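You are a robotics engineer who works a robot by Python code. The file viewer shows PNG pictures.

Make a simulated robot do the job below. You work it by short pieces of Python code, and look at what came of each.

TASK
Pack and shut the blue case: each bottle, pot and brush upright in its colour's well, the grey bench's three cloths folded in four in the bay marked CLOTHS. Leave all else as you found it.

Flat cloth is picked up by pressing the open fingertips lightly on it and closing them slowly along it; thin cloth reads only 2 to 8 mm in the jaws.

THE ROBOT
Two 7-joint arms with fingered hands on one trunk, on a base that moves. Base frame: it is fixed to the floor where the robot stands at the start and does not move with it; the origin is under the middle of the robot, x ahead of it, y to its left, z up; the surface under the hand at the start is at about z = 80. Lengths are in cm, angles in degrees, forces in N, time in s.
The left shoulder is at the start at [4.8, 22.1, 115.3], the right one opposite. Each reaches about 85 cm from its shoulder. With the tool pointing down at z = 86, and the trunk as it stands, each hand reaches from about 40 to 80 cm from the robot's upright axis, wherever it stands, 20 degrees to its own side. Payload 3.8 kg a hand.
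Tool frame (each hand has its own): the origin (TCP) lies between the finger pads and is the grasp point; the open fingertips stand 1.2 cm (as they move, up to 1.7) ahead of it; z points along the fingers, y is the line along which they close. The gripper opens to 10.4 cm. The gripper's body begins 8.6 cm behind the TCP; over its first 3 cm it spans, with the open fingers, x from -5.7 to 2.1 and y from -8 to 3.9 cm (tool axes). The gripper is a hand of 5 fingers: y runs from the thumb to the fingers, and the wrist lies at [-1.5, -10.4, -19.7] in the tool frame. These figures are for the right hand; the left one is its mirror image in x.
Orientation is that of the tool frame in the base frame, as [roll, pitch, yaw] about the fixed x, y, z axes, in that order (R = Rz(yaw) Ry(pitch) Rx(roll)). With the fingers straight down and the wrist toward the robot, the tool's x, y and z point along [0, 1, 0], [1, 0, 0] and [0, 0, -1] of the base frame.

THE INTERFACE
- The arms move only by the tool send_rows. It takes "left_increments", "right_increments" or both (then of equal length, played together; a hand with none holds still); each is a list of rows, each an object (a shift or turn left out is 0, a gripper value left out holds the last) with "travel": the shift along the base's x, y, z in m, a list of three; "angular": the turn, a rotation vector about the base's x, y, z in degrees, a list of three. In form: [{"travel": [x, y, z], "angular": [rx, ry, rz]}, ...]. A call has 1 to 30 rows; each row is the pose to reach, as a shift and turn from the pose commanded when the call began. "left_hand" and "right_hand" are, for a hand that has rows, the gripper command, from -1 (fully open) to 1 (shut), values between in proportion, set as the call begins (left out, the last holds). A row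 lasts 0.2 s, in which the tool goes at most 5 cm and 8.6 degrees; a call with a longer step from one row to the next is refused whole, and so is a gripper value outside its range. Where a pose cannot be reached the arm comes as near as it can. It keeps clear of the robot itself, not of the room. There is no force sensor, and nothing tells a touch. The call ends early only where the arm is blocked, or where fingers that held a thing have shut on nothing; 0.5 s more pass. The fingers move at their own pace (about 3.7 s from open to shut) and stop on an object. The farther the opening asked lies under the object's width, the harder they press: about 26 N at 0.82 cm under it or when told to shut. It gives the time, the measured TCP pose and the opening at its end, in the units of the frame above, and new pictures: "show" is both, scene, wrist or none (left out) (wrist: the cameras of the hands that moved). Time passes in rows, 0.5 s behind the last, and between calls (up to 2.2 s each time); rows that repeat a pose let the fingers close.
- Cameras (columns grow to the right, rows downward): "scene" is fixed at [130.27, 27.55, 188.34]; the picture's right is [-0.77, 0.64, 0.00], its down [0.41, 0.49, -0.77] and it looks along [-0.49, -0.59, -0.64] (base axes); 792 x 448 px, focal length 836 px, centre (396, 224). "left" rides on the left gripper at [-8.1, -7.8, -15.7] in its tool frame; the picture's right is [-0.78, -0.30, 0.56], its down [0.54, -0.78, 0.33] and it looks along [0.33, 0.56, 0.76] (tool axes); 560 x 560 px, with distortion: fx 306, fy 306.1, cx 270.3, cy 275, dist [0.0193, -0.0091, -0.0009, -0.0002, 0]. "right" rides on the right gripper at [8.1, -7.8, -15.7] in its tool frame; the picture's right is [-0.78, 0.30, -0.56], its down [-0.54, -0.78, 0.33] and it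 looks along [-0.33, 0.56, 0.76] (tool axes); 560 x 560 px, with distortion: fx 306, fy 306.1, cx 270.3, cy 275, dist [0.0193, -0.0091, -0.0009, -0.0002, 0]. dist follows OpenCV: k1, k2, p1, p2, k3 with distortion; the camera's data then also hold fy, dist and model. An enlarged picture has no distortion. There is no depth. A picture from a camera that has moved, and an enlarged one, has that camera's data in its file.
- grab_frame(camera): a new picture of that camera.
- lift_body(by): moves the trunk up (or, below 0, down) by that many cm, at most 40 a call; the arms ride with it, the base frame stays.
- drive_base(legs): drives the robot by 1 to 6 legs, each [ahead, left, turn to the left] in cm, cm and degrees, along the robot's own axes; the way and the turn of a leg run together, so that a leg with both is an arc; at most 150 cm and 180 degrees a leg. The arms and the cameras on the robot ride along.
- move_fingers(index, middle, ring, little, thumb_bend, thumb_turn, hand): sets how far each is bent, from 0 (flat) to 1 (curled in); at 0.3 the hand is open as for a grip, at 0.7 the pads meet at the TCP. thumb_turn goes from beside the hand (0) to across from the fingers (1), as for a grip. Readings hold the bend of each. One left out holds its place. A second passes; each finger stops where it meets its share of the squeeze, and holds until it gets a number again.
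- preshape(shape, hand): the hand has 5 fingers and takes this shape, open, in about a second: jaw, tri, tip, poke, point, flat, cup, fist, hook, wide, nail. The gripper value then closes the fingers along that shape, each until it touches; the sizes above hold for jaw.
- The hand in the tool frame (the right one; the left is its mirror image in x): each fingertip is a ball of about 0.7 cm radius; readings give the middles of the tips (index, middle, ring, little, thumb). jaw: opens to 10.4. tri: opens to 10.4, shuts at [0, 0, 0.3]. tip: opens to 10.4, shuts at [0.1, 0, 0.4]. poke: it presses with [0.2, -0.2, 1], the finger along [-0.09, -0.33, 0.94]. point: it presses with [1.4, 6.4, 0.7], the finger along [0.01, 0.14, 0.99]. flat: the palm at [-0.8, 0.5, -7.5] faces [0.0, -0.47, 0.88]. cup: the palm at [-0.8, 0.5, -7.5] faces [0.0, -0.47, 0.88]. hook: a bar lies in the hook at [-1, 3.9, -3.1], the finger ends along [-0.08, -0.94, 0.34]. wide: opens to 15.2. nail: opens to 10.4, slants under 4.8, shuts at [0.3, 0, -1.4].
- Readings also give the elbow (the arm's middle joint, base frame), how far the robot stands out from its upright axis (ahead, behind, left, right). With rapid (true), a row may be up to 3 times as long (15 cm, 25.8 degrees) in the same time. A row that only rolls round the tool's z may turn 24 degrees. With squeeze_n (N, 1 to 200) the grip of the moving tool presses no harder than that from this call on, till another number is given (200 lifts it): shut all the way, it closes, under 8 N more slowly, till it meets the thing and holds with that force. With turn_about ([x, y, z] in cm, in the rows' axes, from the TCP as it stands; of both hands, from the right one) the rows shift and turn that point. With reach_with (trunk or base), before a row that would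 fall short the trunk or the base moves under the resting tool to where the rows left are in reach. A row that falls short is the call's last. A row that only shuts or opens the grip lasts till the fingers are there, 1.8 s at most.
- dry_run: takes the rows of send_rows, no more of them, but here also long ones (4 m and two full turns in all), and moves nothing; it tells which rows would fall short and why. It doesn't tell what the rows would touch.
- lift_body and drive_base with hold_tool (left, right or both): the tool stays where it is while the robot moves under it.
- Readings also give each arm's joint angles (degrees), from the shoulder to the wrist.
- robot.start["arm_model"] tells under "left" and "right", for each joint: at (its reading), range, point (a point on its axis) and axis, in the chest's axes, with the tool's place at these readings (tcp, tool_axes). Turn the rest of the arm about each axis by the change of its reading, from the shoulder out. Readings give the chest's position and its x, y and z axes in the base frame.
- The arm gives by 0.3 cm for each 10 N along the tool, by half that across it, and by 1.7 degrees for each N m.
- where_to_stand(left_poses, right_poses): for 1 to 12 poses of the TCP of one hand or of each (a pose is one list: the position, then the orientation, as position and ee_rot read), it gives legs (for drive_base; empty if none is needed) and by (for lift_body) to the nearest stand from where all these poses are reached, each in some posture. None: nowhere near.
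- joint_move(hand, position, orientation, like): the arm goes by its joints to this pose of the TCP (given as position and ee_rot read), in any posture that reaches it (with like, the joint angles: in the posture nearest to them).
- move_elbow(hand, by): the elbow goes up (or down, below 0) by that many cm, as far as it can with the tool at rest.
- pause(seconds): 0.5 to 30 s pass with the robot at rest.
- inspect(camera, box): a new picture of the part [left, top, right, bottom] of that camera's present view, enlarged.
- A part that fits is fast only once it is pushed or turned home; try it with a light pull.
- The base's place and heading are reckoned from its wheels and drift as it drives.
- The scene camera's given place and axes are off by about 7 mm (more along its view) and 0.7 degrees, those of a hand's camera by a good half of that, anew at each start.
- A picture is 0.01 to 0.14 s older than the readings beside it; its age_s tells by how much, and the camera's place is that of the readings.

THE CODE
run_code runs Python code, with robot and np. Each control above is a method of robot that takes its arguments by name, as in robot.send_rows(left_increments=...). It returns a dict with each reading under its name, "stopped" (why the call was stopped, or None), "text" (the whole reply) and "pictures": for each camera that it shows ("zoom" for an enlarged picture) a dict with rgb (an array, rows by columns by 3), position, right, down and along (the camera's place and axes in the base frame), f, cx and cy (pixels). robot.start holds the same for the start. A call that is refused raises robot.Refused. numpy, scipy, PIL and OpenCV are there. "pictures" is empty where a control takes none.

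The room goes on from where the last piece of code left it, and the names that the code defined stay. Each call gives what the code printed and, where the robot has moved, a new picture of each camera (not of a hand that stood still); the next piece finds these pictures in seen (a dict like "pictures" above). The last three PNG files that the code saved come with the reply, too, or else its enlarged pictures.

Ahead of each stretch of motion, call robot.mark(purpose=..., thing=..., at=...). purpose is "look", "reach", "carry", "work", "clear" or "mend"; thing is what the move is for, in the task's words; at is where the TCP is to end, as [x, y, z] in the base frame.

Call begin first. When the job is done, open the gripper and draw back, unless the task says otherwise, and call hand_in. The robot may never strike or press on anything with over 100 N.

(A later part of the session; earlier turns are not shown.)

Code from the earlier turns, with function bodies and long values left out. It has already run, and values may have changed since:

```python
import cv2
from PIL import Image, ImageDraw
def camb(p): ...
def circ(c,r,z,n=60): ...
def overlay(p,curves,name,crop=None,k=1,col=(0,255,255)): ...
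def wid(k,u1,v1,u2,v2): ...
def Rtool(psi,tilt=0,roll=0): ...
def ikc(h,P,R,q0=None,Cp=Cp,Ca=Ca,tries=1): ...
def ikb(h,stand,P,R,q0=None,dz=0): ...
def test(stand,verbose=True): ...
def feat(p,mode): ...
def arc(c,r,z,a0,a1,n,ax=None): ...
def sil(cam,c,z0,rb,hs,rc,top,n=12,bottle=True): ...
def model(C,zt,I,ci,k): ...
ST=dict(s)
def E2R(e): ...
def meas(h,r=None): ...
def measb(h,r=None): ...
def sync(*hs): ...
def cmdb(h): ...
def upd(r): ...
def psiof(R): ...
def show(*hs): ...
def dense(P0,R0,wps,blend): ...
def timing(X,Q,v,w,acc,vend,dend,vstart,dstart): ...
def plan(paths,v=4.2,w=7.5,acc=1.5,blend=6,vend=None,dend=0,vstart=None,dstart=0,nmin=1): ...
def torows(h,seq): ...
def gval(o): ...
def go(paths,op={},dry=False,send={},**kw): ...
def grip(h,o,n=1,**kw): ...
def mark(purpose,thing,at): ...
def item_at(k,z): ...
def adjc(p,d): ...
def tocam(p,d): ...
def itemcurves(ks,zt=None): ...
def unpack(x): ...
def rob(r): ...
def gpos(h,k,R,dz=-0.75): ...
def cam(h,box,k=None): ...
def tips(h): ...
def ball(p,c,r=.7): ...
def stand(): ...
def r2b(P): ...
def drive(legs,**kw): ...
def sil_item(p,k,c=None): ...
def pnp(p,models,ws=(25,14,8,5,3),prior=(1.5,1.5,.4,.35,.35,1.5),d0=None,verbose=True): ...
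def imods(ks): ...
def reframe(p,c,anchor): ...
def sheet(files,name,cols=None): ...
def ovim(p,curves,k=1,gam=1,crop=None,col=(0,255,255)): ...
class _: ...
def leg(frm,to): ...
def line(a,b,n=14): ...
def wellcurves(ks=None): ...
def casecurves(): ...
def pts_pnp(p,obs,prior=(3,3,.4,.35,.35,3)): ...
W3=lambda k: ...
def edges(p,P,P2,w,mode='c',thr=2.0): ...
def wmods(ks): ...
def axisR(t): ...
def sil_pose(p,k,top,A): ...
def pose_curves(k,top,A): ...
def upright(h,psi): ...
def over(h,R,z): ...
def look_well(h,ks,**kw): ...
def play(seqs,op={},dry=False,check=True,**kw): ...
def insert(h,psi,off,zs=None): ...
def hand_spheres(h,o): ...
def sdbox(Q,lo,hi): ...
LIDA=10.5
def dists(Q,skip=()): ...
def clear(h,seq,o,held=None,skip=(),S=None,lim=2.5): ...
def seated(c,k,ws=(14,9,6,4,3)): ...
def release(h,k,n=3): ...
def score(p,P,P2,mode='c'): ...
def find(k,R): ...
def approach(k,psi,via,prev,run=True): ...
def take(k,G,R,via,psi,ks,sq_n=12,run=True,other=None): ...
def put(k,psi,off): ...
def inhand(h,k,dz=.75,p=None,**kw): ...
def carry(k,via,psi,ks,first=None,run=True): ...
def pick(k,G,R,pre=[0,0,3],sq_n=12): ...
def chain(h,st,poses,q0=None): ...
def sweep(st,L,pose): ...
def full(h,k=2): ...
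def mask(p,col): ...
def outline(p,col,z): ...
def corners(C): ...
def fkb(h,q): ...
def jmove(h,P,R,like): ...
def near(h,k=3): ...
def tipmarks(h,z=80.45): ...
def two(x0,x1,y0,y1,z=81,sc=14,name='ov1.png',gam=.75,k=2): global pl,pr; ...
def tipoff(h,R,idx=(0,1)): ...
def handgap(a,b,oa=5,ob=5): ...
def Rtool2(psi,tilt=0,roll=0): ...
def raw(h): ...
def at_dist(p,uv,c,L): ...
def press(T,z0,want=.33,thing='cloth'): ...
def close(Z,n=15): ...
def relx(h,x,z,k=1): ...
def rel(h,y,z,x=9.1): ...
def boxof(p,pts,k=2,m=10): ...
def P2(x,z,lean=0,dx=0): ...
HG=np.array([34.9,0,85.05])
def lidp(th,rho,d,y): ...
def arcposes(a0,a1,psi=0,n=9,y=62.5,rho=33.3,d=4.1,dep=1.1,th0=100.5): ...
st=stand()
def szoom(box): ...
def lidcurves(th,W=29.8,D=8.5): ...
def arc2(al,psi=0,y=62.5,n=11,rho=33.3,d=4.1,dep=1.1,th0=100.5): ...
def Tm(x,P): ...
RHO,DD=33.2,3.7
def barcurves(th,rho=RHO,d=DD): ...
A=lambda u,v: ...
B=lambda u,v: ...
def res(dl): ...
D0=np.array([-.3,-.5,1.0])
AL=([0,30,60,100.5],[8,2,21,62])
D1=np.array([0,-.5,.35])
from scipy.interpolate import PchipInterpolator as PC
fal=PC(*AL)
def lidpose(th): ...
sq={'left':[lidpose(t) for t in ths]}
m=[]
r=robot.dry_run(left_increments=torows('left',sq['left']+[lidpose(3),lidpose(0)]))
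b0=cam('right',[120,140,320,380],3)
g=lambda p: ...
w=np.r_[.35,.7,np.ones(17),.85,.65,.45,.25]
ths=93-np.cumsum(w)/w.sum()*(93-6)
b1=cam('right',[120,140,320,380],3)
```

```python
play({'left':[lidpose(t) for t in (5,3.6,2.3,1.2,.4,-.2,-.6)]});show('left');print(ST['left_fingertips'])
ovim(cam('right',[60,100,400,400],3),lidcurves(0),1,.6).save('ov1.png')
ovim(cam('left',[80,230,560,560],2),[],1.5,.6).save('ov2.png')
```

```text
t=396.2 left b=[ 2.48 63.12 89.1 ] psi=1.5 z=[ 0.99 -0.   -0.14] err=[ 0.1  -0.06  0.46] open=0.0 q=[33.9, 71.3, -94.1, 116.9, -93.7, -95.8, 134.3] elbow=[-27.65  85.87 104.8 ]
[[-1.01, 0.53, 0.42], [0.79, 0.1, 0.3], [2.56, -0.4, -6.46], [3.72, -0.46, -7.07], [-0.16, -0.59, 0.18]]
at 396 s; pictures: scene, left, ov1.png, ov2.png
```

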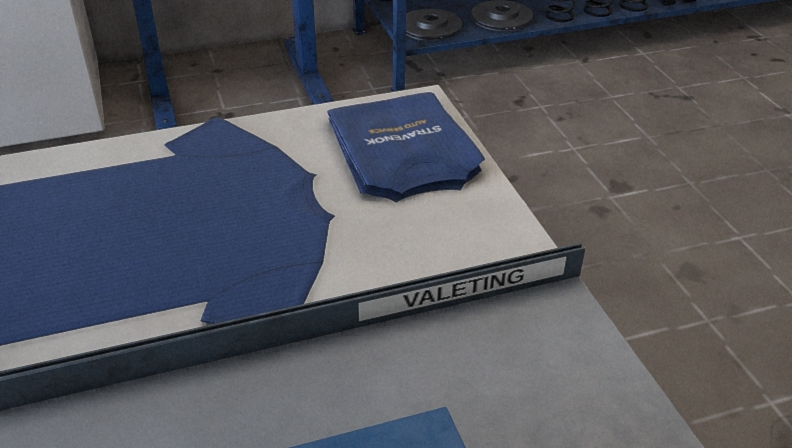

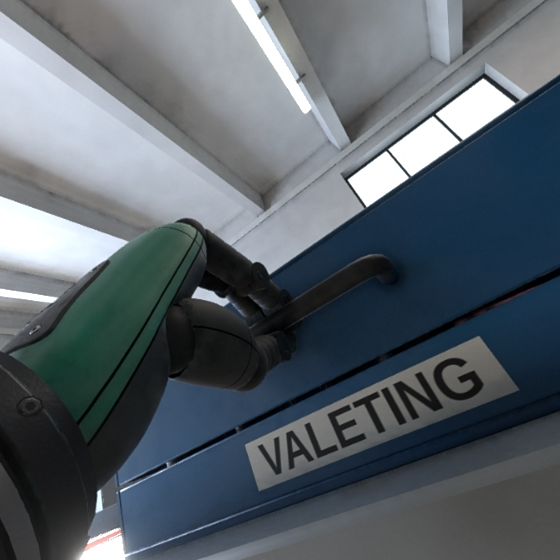

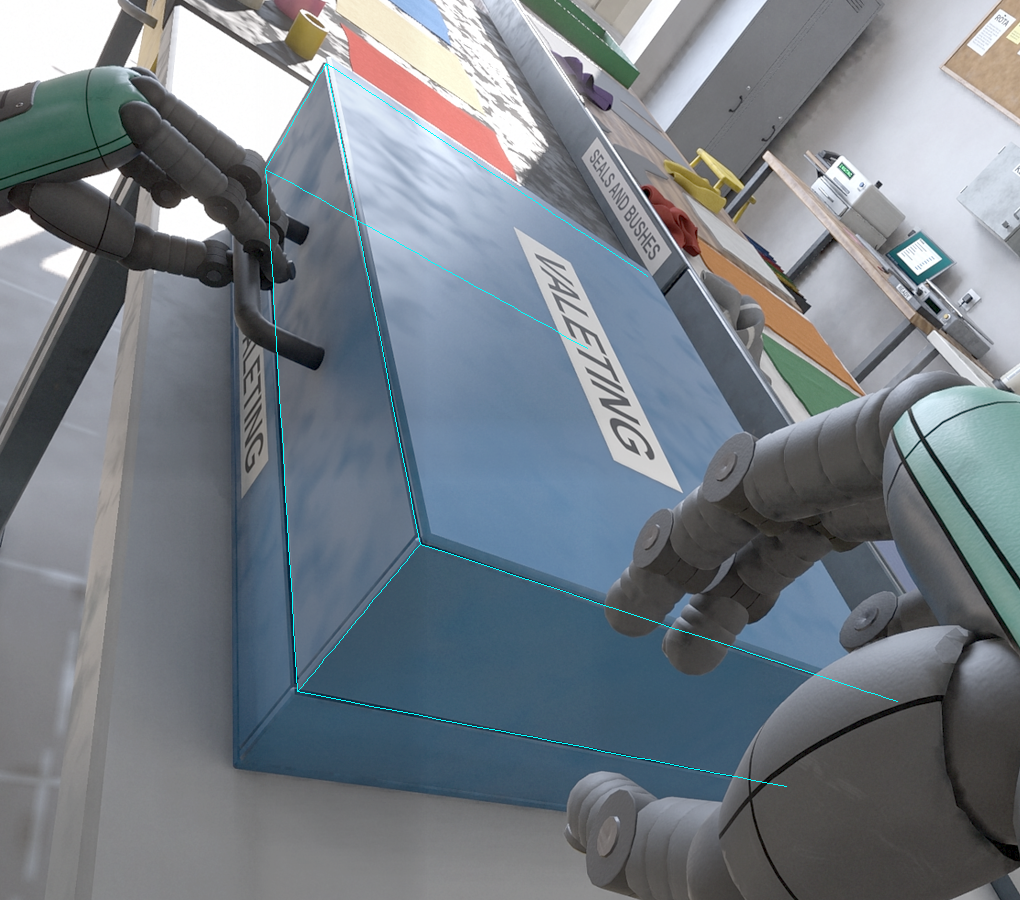

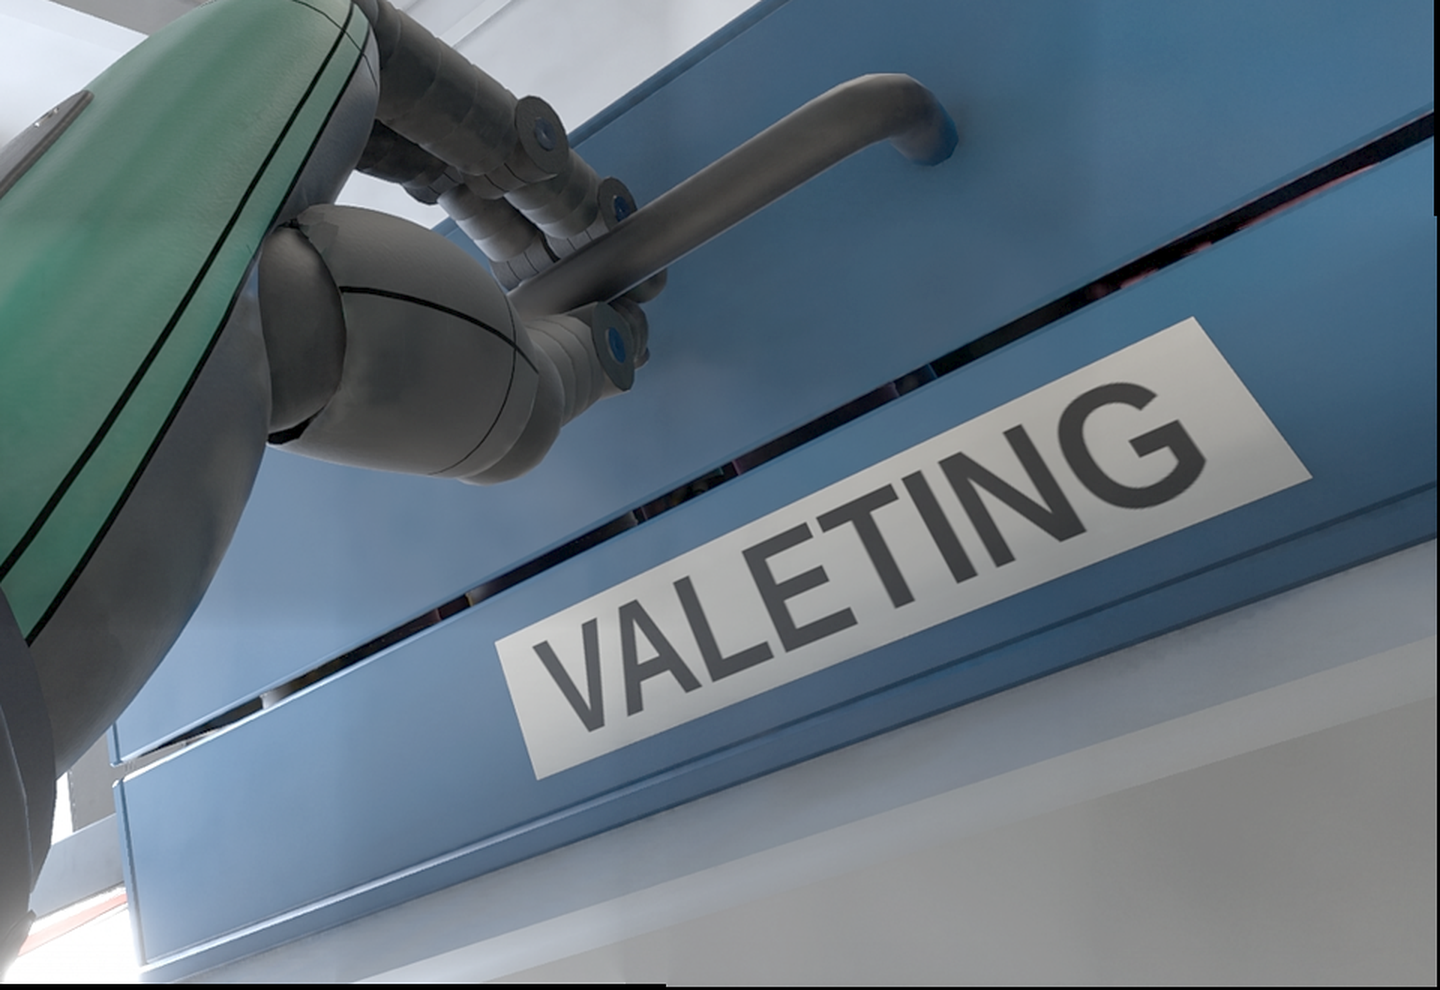

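```python
zs=cam('right',[145,315,265,365],12);ovim(zs,[],1.2,.5).save('ov1.png')
zf=cam('left',[100,455,190,505],12);zg=cam('left',[470,270,560,335],12)
sheet([ovim(zf,[],.8,.5),ovim(zg,[],.8,.5)],'ov2.png')
print(zs['position'],zf['position'])
```

```text
[ -9.31  18.18 111.11] [-14.57  55.11  83.64]
at 396 s; pictures: ov1.png, ov2.png
```

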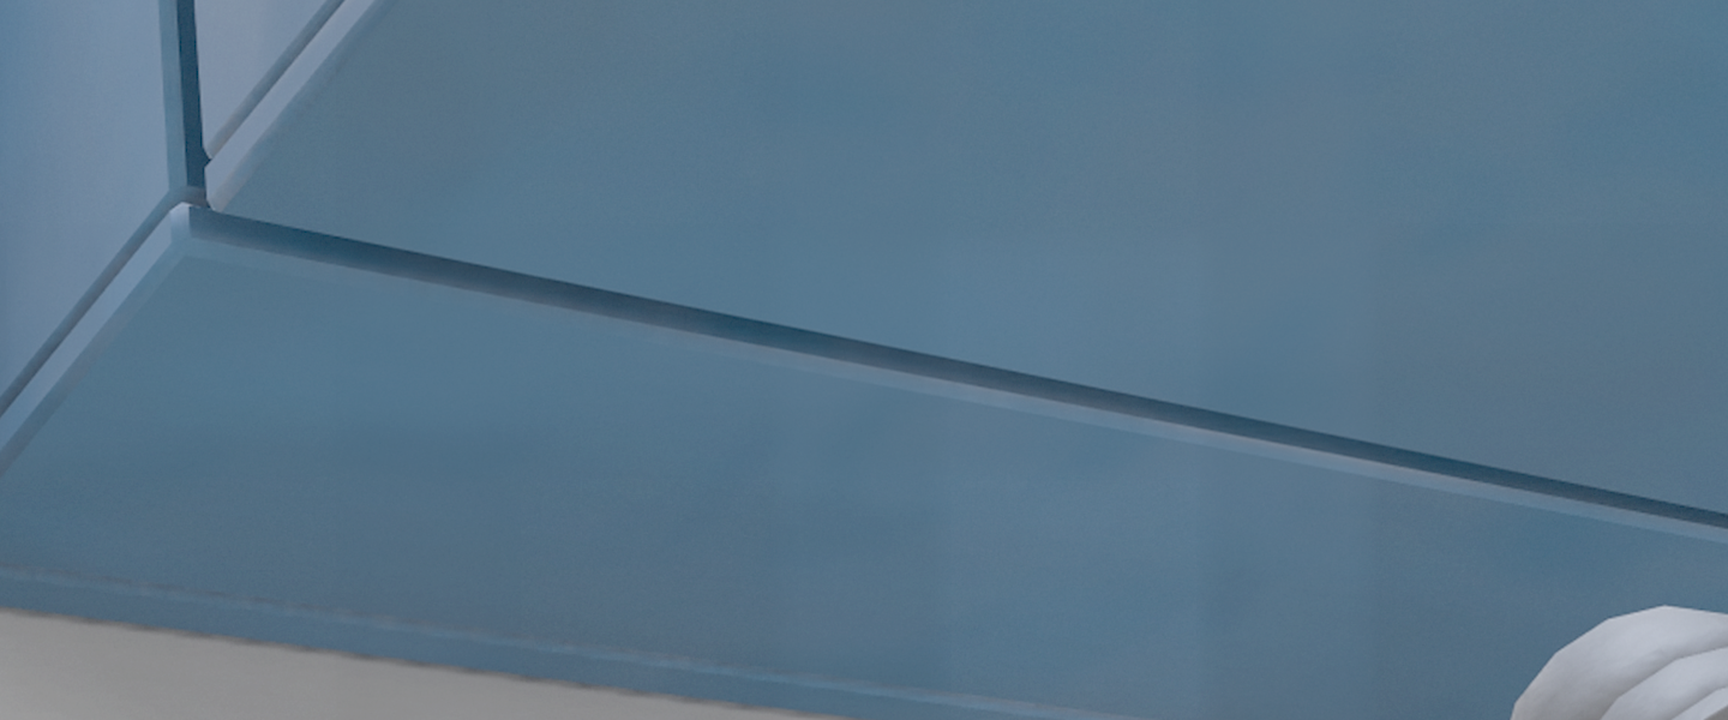

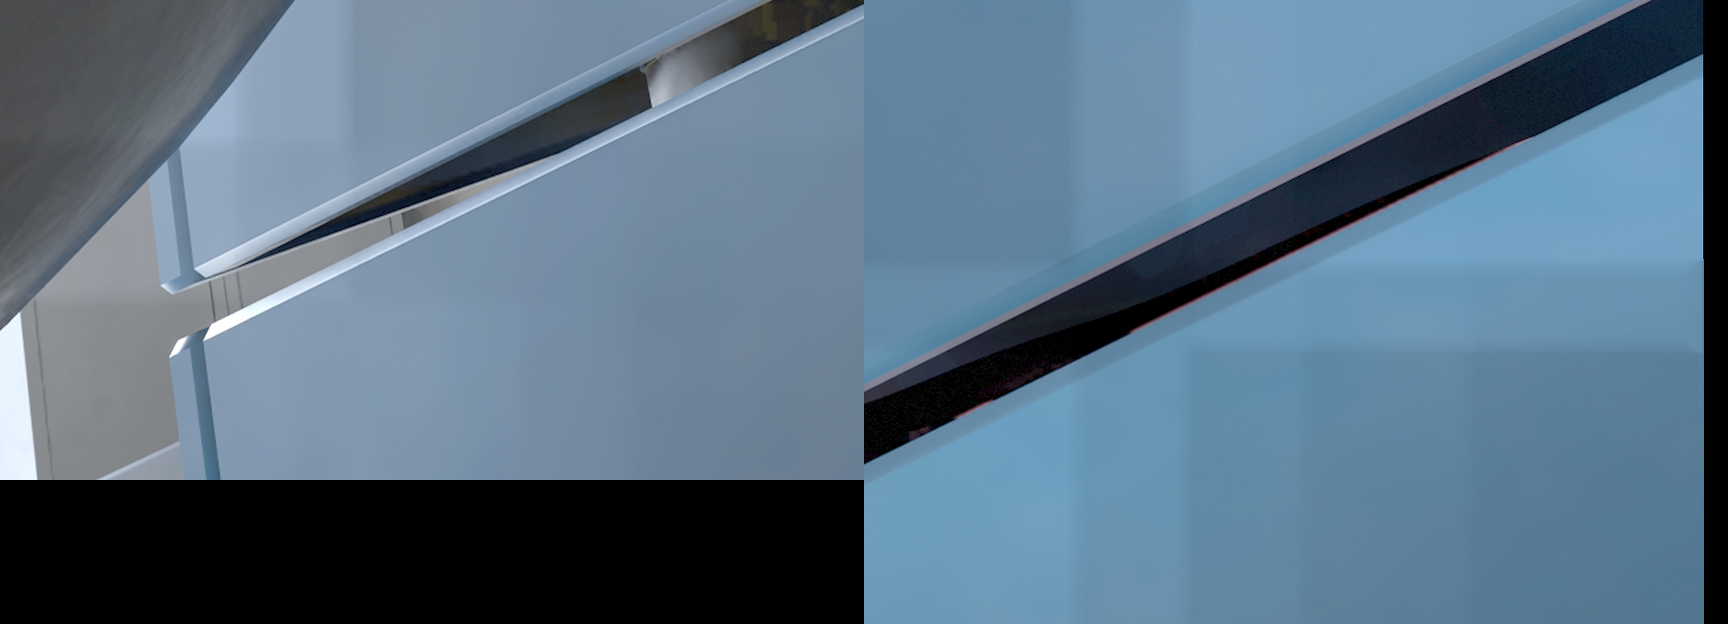

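```python
def gapnow():
    p=cam('left',[400,315,460,365],12);G=cv2.GaussianBlur(cv2.cvtColor(p['rgb'],cv2.COLOR_RGB2GRAY).astype('f4'),(0,0),1.5)
    b=p['rgb'][...,2].astype('f4');b=cv2.GaussianBlur(b,(0,0),1.5);thr=np.median(b)*.55
    return p,float(np.median((b<thr).sum(0)))
def foot(): return cam('right',[130,320,260,380],6)
p0,g0=gapnow();f0=foot()
P,R=cmdb('left')
play({'left':[(P-[0,0,.12],R),(P-[0,0,.25],R)]});show('left');print(ST['left_fingertips'])
p1,g1=gapnow();f1=foot();print('gap px',g0,g1,'foot shift',cv2.phaseCorrelate(g(f0)[170:,:560],g(f1)[170:,:560]))
sheet([ovim(p0,[],1,.6),ovim(p1,[],1,.6)],'ov1.png');sheet([ovim(f0,[],1.1,.6),ovim(f1,[],1.1,.6)],'ov2.png')
```

```text
t=396.9 left b=[ 2.48 63.07 88.82] psi=1.5 z=[ 0.99 -0.   -0.14] err=[ 0.06 -0.04  0.43] open=0.0 q=[33.7, 71.0, -94.1, 116.3, -93.8, -95.9, 134.5] elbow=[-27.65  85.85 104.59]
[[-1.01, 0.53, 0.42], [0.79, 0.1, 0.3], [2.56, -0.4, -6.46], [3.72, -0.46, -7.07], [-0.11, -0.53, 0.09]]
gap px 90.0 34.5 foot shift ((0.02098923920800644, 0.09388971770904675), 0.673330430838245)
at 397 s; pictures: scene, ov1.png, ov2.png
```

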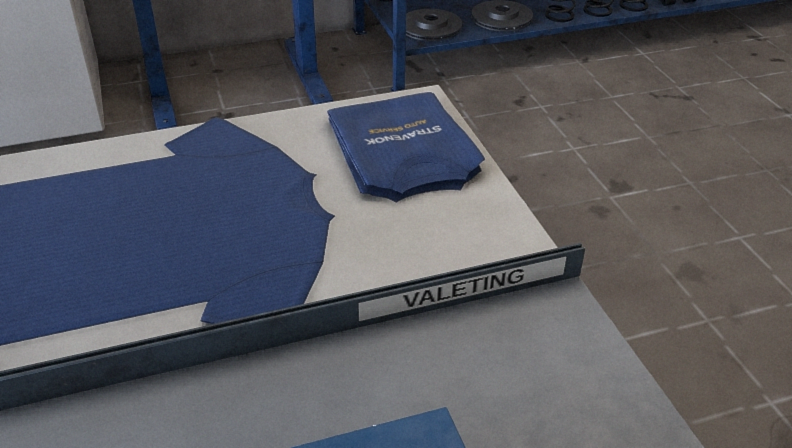

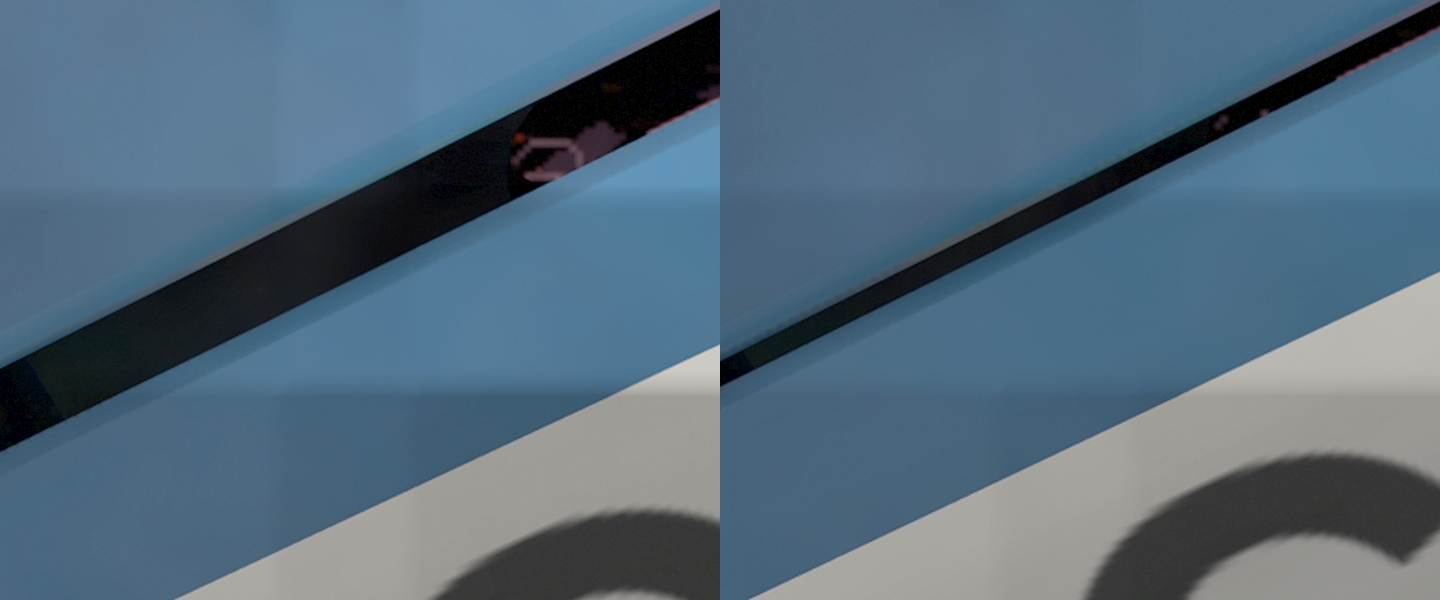

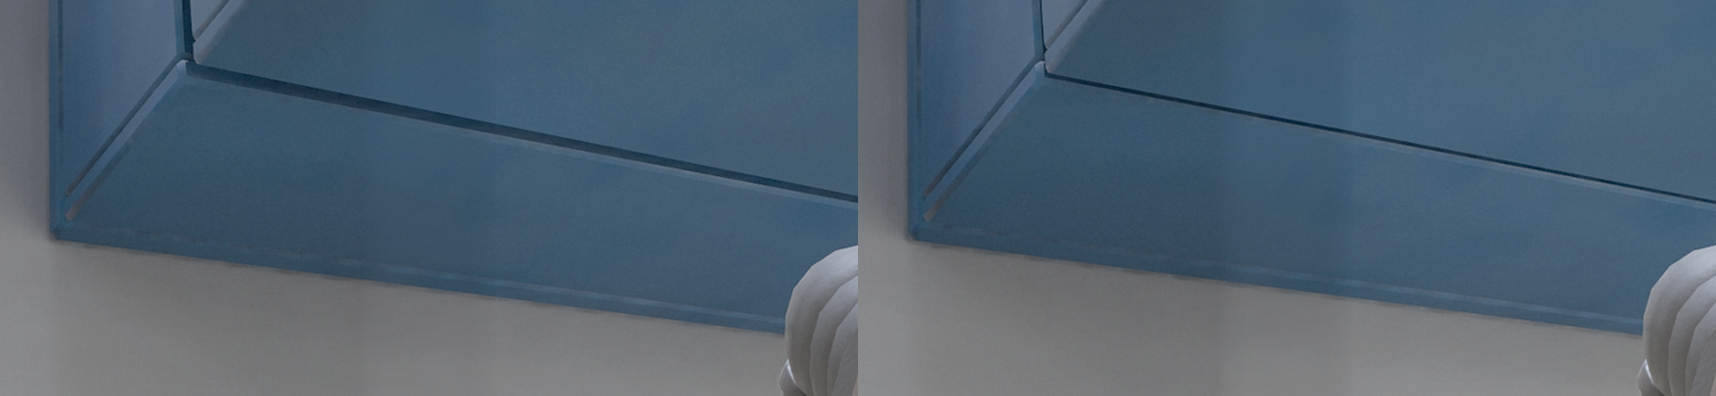

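```python
P,R=cmdb('left')
play({'left':[(P-[0,0,.1],R),(P-[0,0,.22],R)]});show('left');print(ST['left_fingertips'])
p2,g2=gapnow();f2=foot();print('gap px',g1,g2,'foot shift',cv2.phaseCorrelate(g(f0)[170:,:560],g(f2)[170:,:560]))
sheet([ovim(p1,[],1,.6),ovim(p2,[],1,.6)],'ov1.png');sheet([ovim(f1,[],1.1,.6),ovim(f2,[],1.1,.6)],'ov2.png')
```

```text
t=397.8 left b=[ 2.42 63.15 88.68] psi=1.5 z=[ 0.99 -0.   -0.13] err=[ 0.15 -0.01  0.51] open=0.0 q=[33.6, 70.7, -94.1, 116.0, -93.8, -96.1, 134.7] elbow=[-27.6   85.77 104.51]
[[-0.98, 0.61, 0.55], [0.9, 0.13, 0.34], [2.56, -0.4, -6.46], [3.72, -0.46, -7.07], [-0.12, -0.34, 0.17]]
gap px 34.5 41.5 foot shift ((0.09025603989607589, 0.1409347494987827), 0.6649536598059866)
at 398 s; pictures: scene, ov1.png, ov2.png
```

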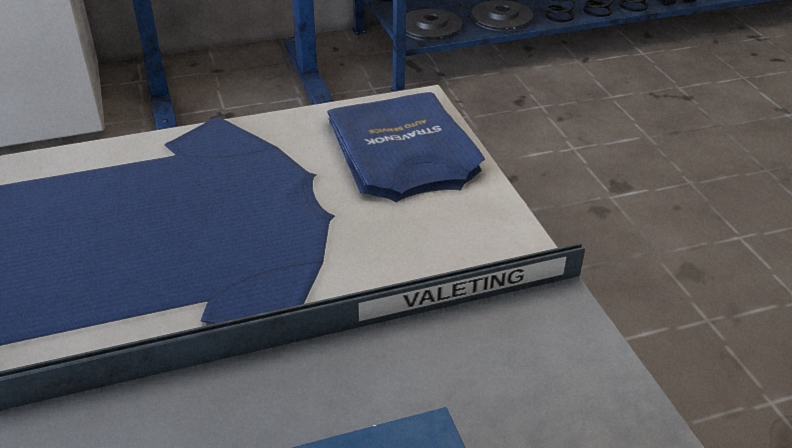

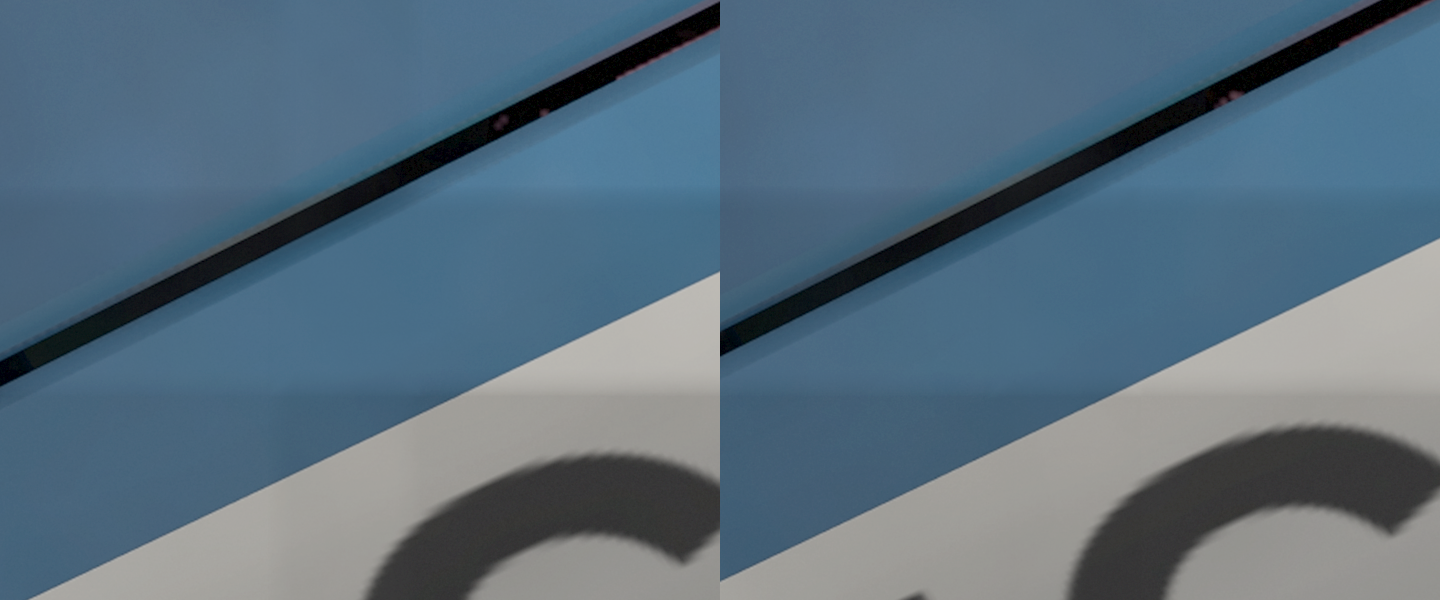

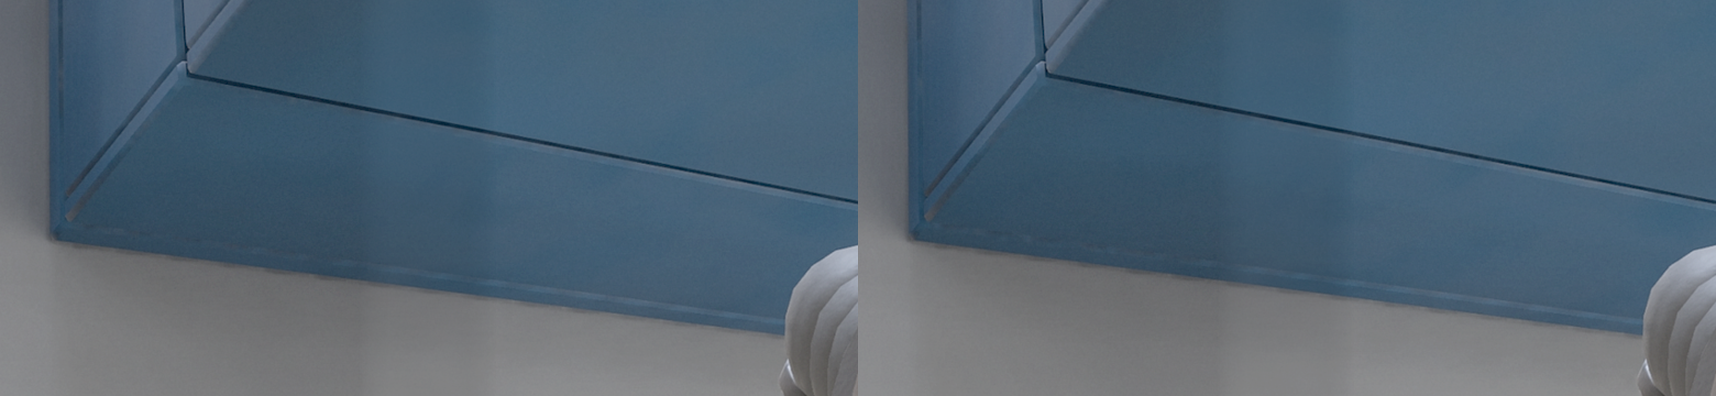

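```python
P,R=cmdb('left');P1=P+[0,0,.6]
END=np.array([-6.5,64.5,91.5])
mark('clear','lid of the blue case',END)
a=[(P+[0,0,.3],R),(P1,R),(P1,R),(P1-[.1,0,0],R),(P1-[.4,0,0],R)]+[(P1+(END-P1)*k*[1,k,k],R) for k in (.14,.32,.55,.77,.93,1)]
print(chain('left',st,a[::2]))
play({'left':a,'right':[cmdb('right')]*len(a)},{'left':10.4,'right':10.4},squeeze_n=200);show('left','right')
f3=foot();print('foot shift',cv2.phaseCorrelate(g(f0)[170:,:560],g(f3)[170:,:560]))
sheet([ovim(f2,[],1.1,.6),ovim(f3,[],1.1,.6)],'ov2.png')
sheet([ovim(full('left',2),[],.8,.6),ovim(full('right',2),casecurves()[:1],.8,.6)],'ov1.png')
```

```text
0.0/j6:19 0.0/j6:19 0.0/j6:19 0.0/j6:16 0.0/j6:12 0.0/j6:10
t=401.1 left b=[-6.57 64.59 91.5 ] psi=-0.6 z=[ 0.99  0.   -0.14] err=[0.11 0.04 0.  ] open=9.8 q=[25.3, 81.2, -98.8, 127.2, -103.5, -104.6, 131.9] elbow=[-30.96  87.57 108.6 ]
t=401.1 right b=[  3.96  28.03 101.01] psi=68.0 z=[ 0.18  0.44 -0.88] err=[0.04 0.02 0.01] open=9.92 q=[79.8, 78.6, -75.8, 129.7, 118.5, -30.0, -37.0] elbow=[-24.73 -13.09 113.91]
foot shift ((0.02268395889348085, 0.05291304257458762), 0.6824518195180981)
at 413 s; pictures: scene, right, left, ov2.png, ov1.png
```

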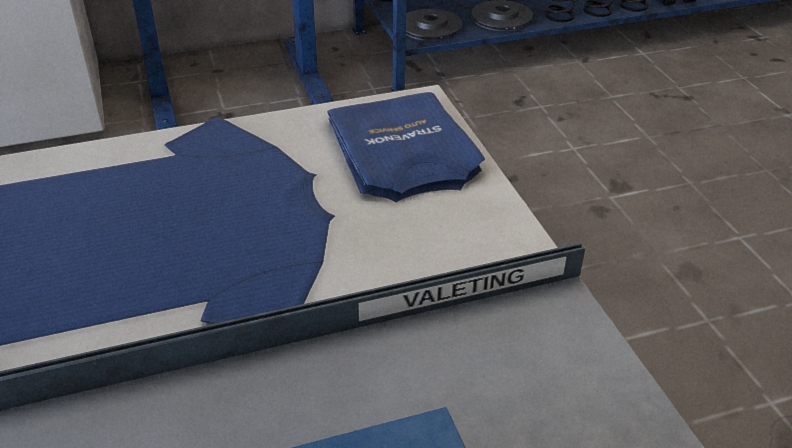

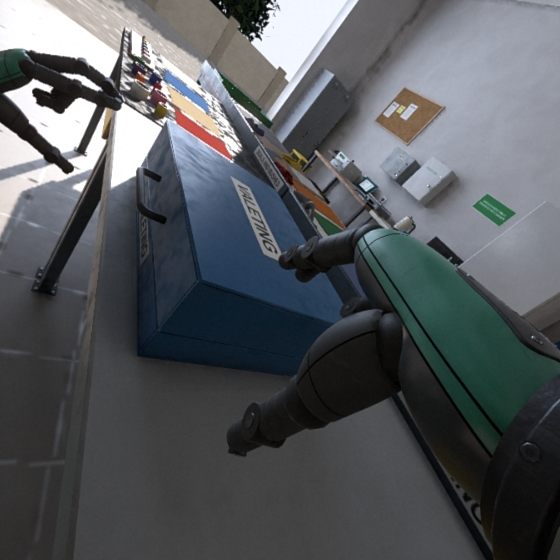

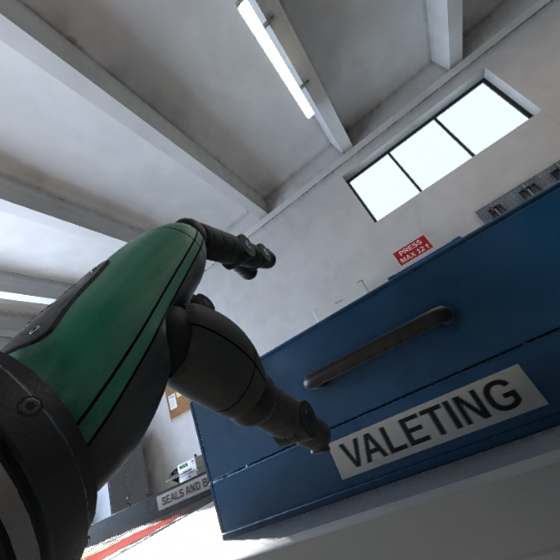

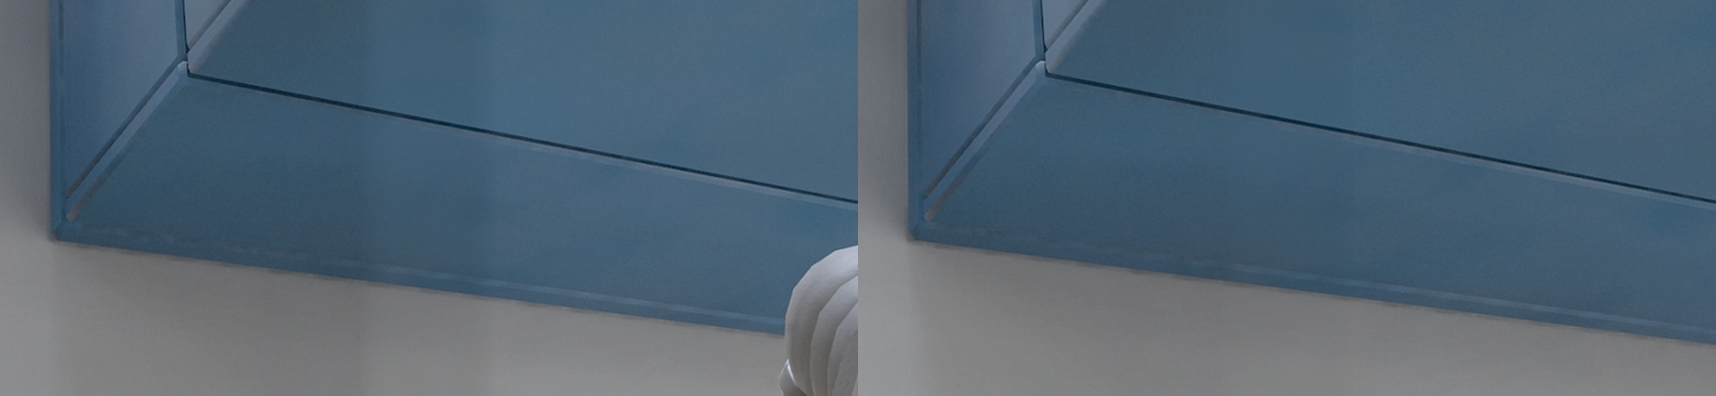

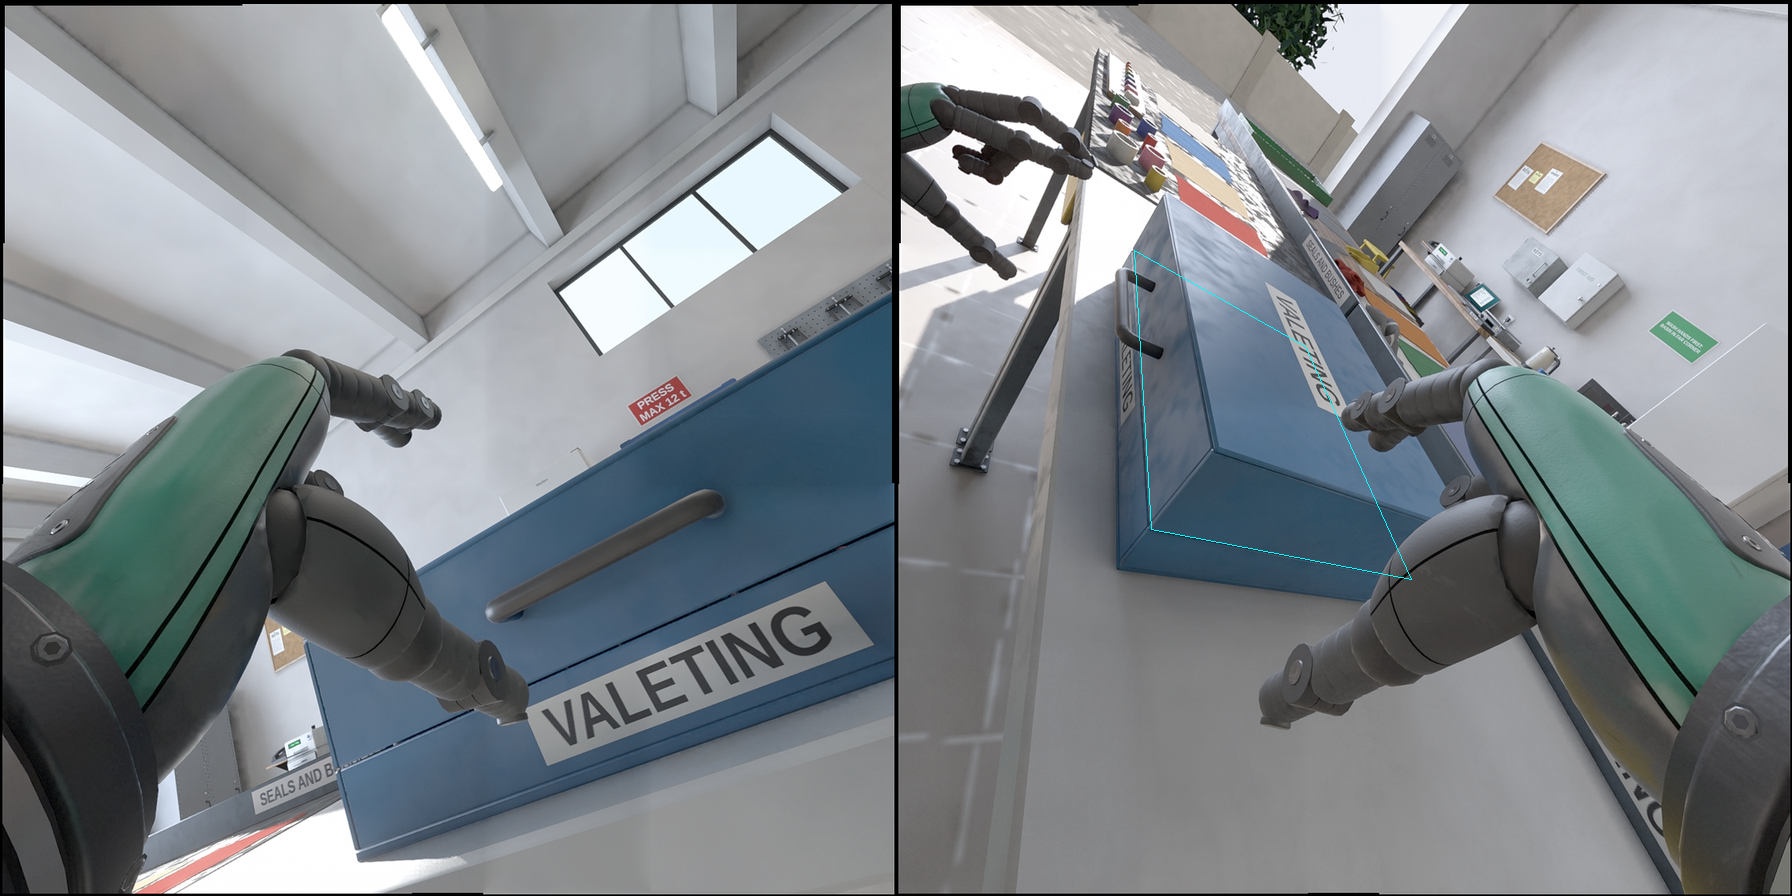

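Request:
hand_in()

```text
Handed in.
```

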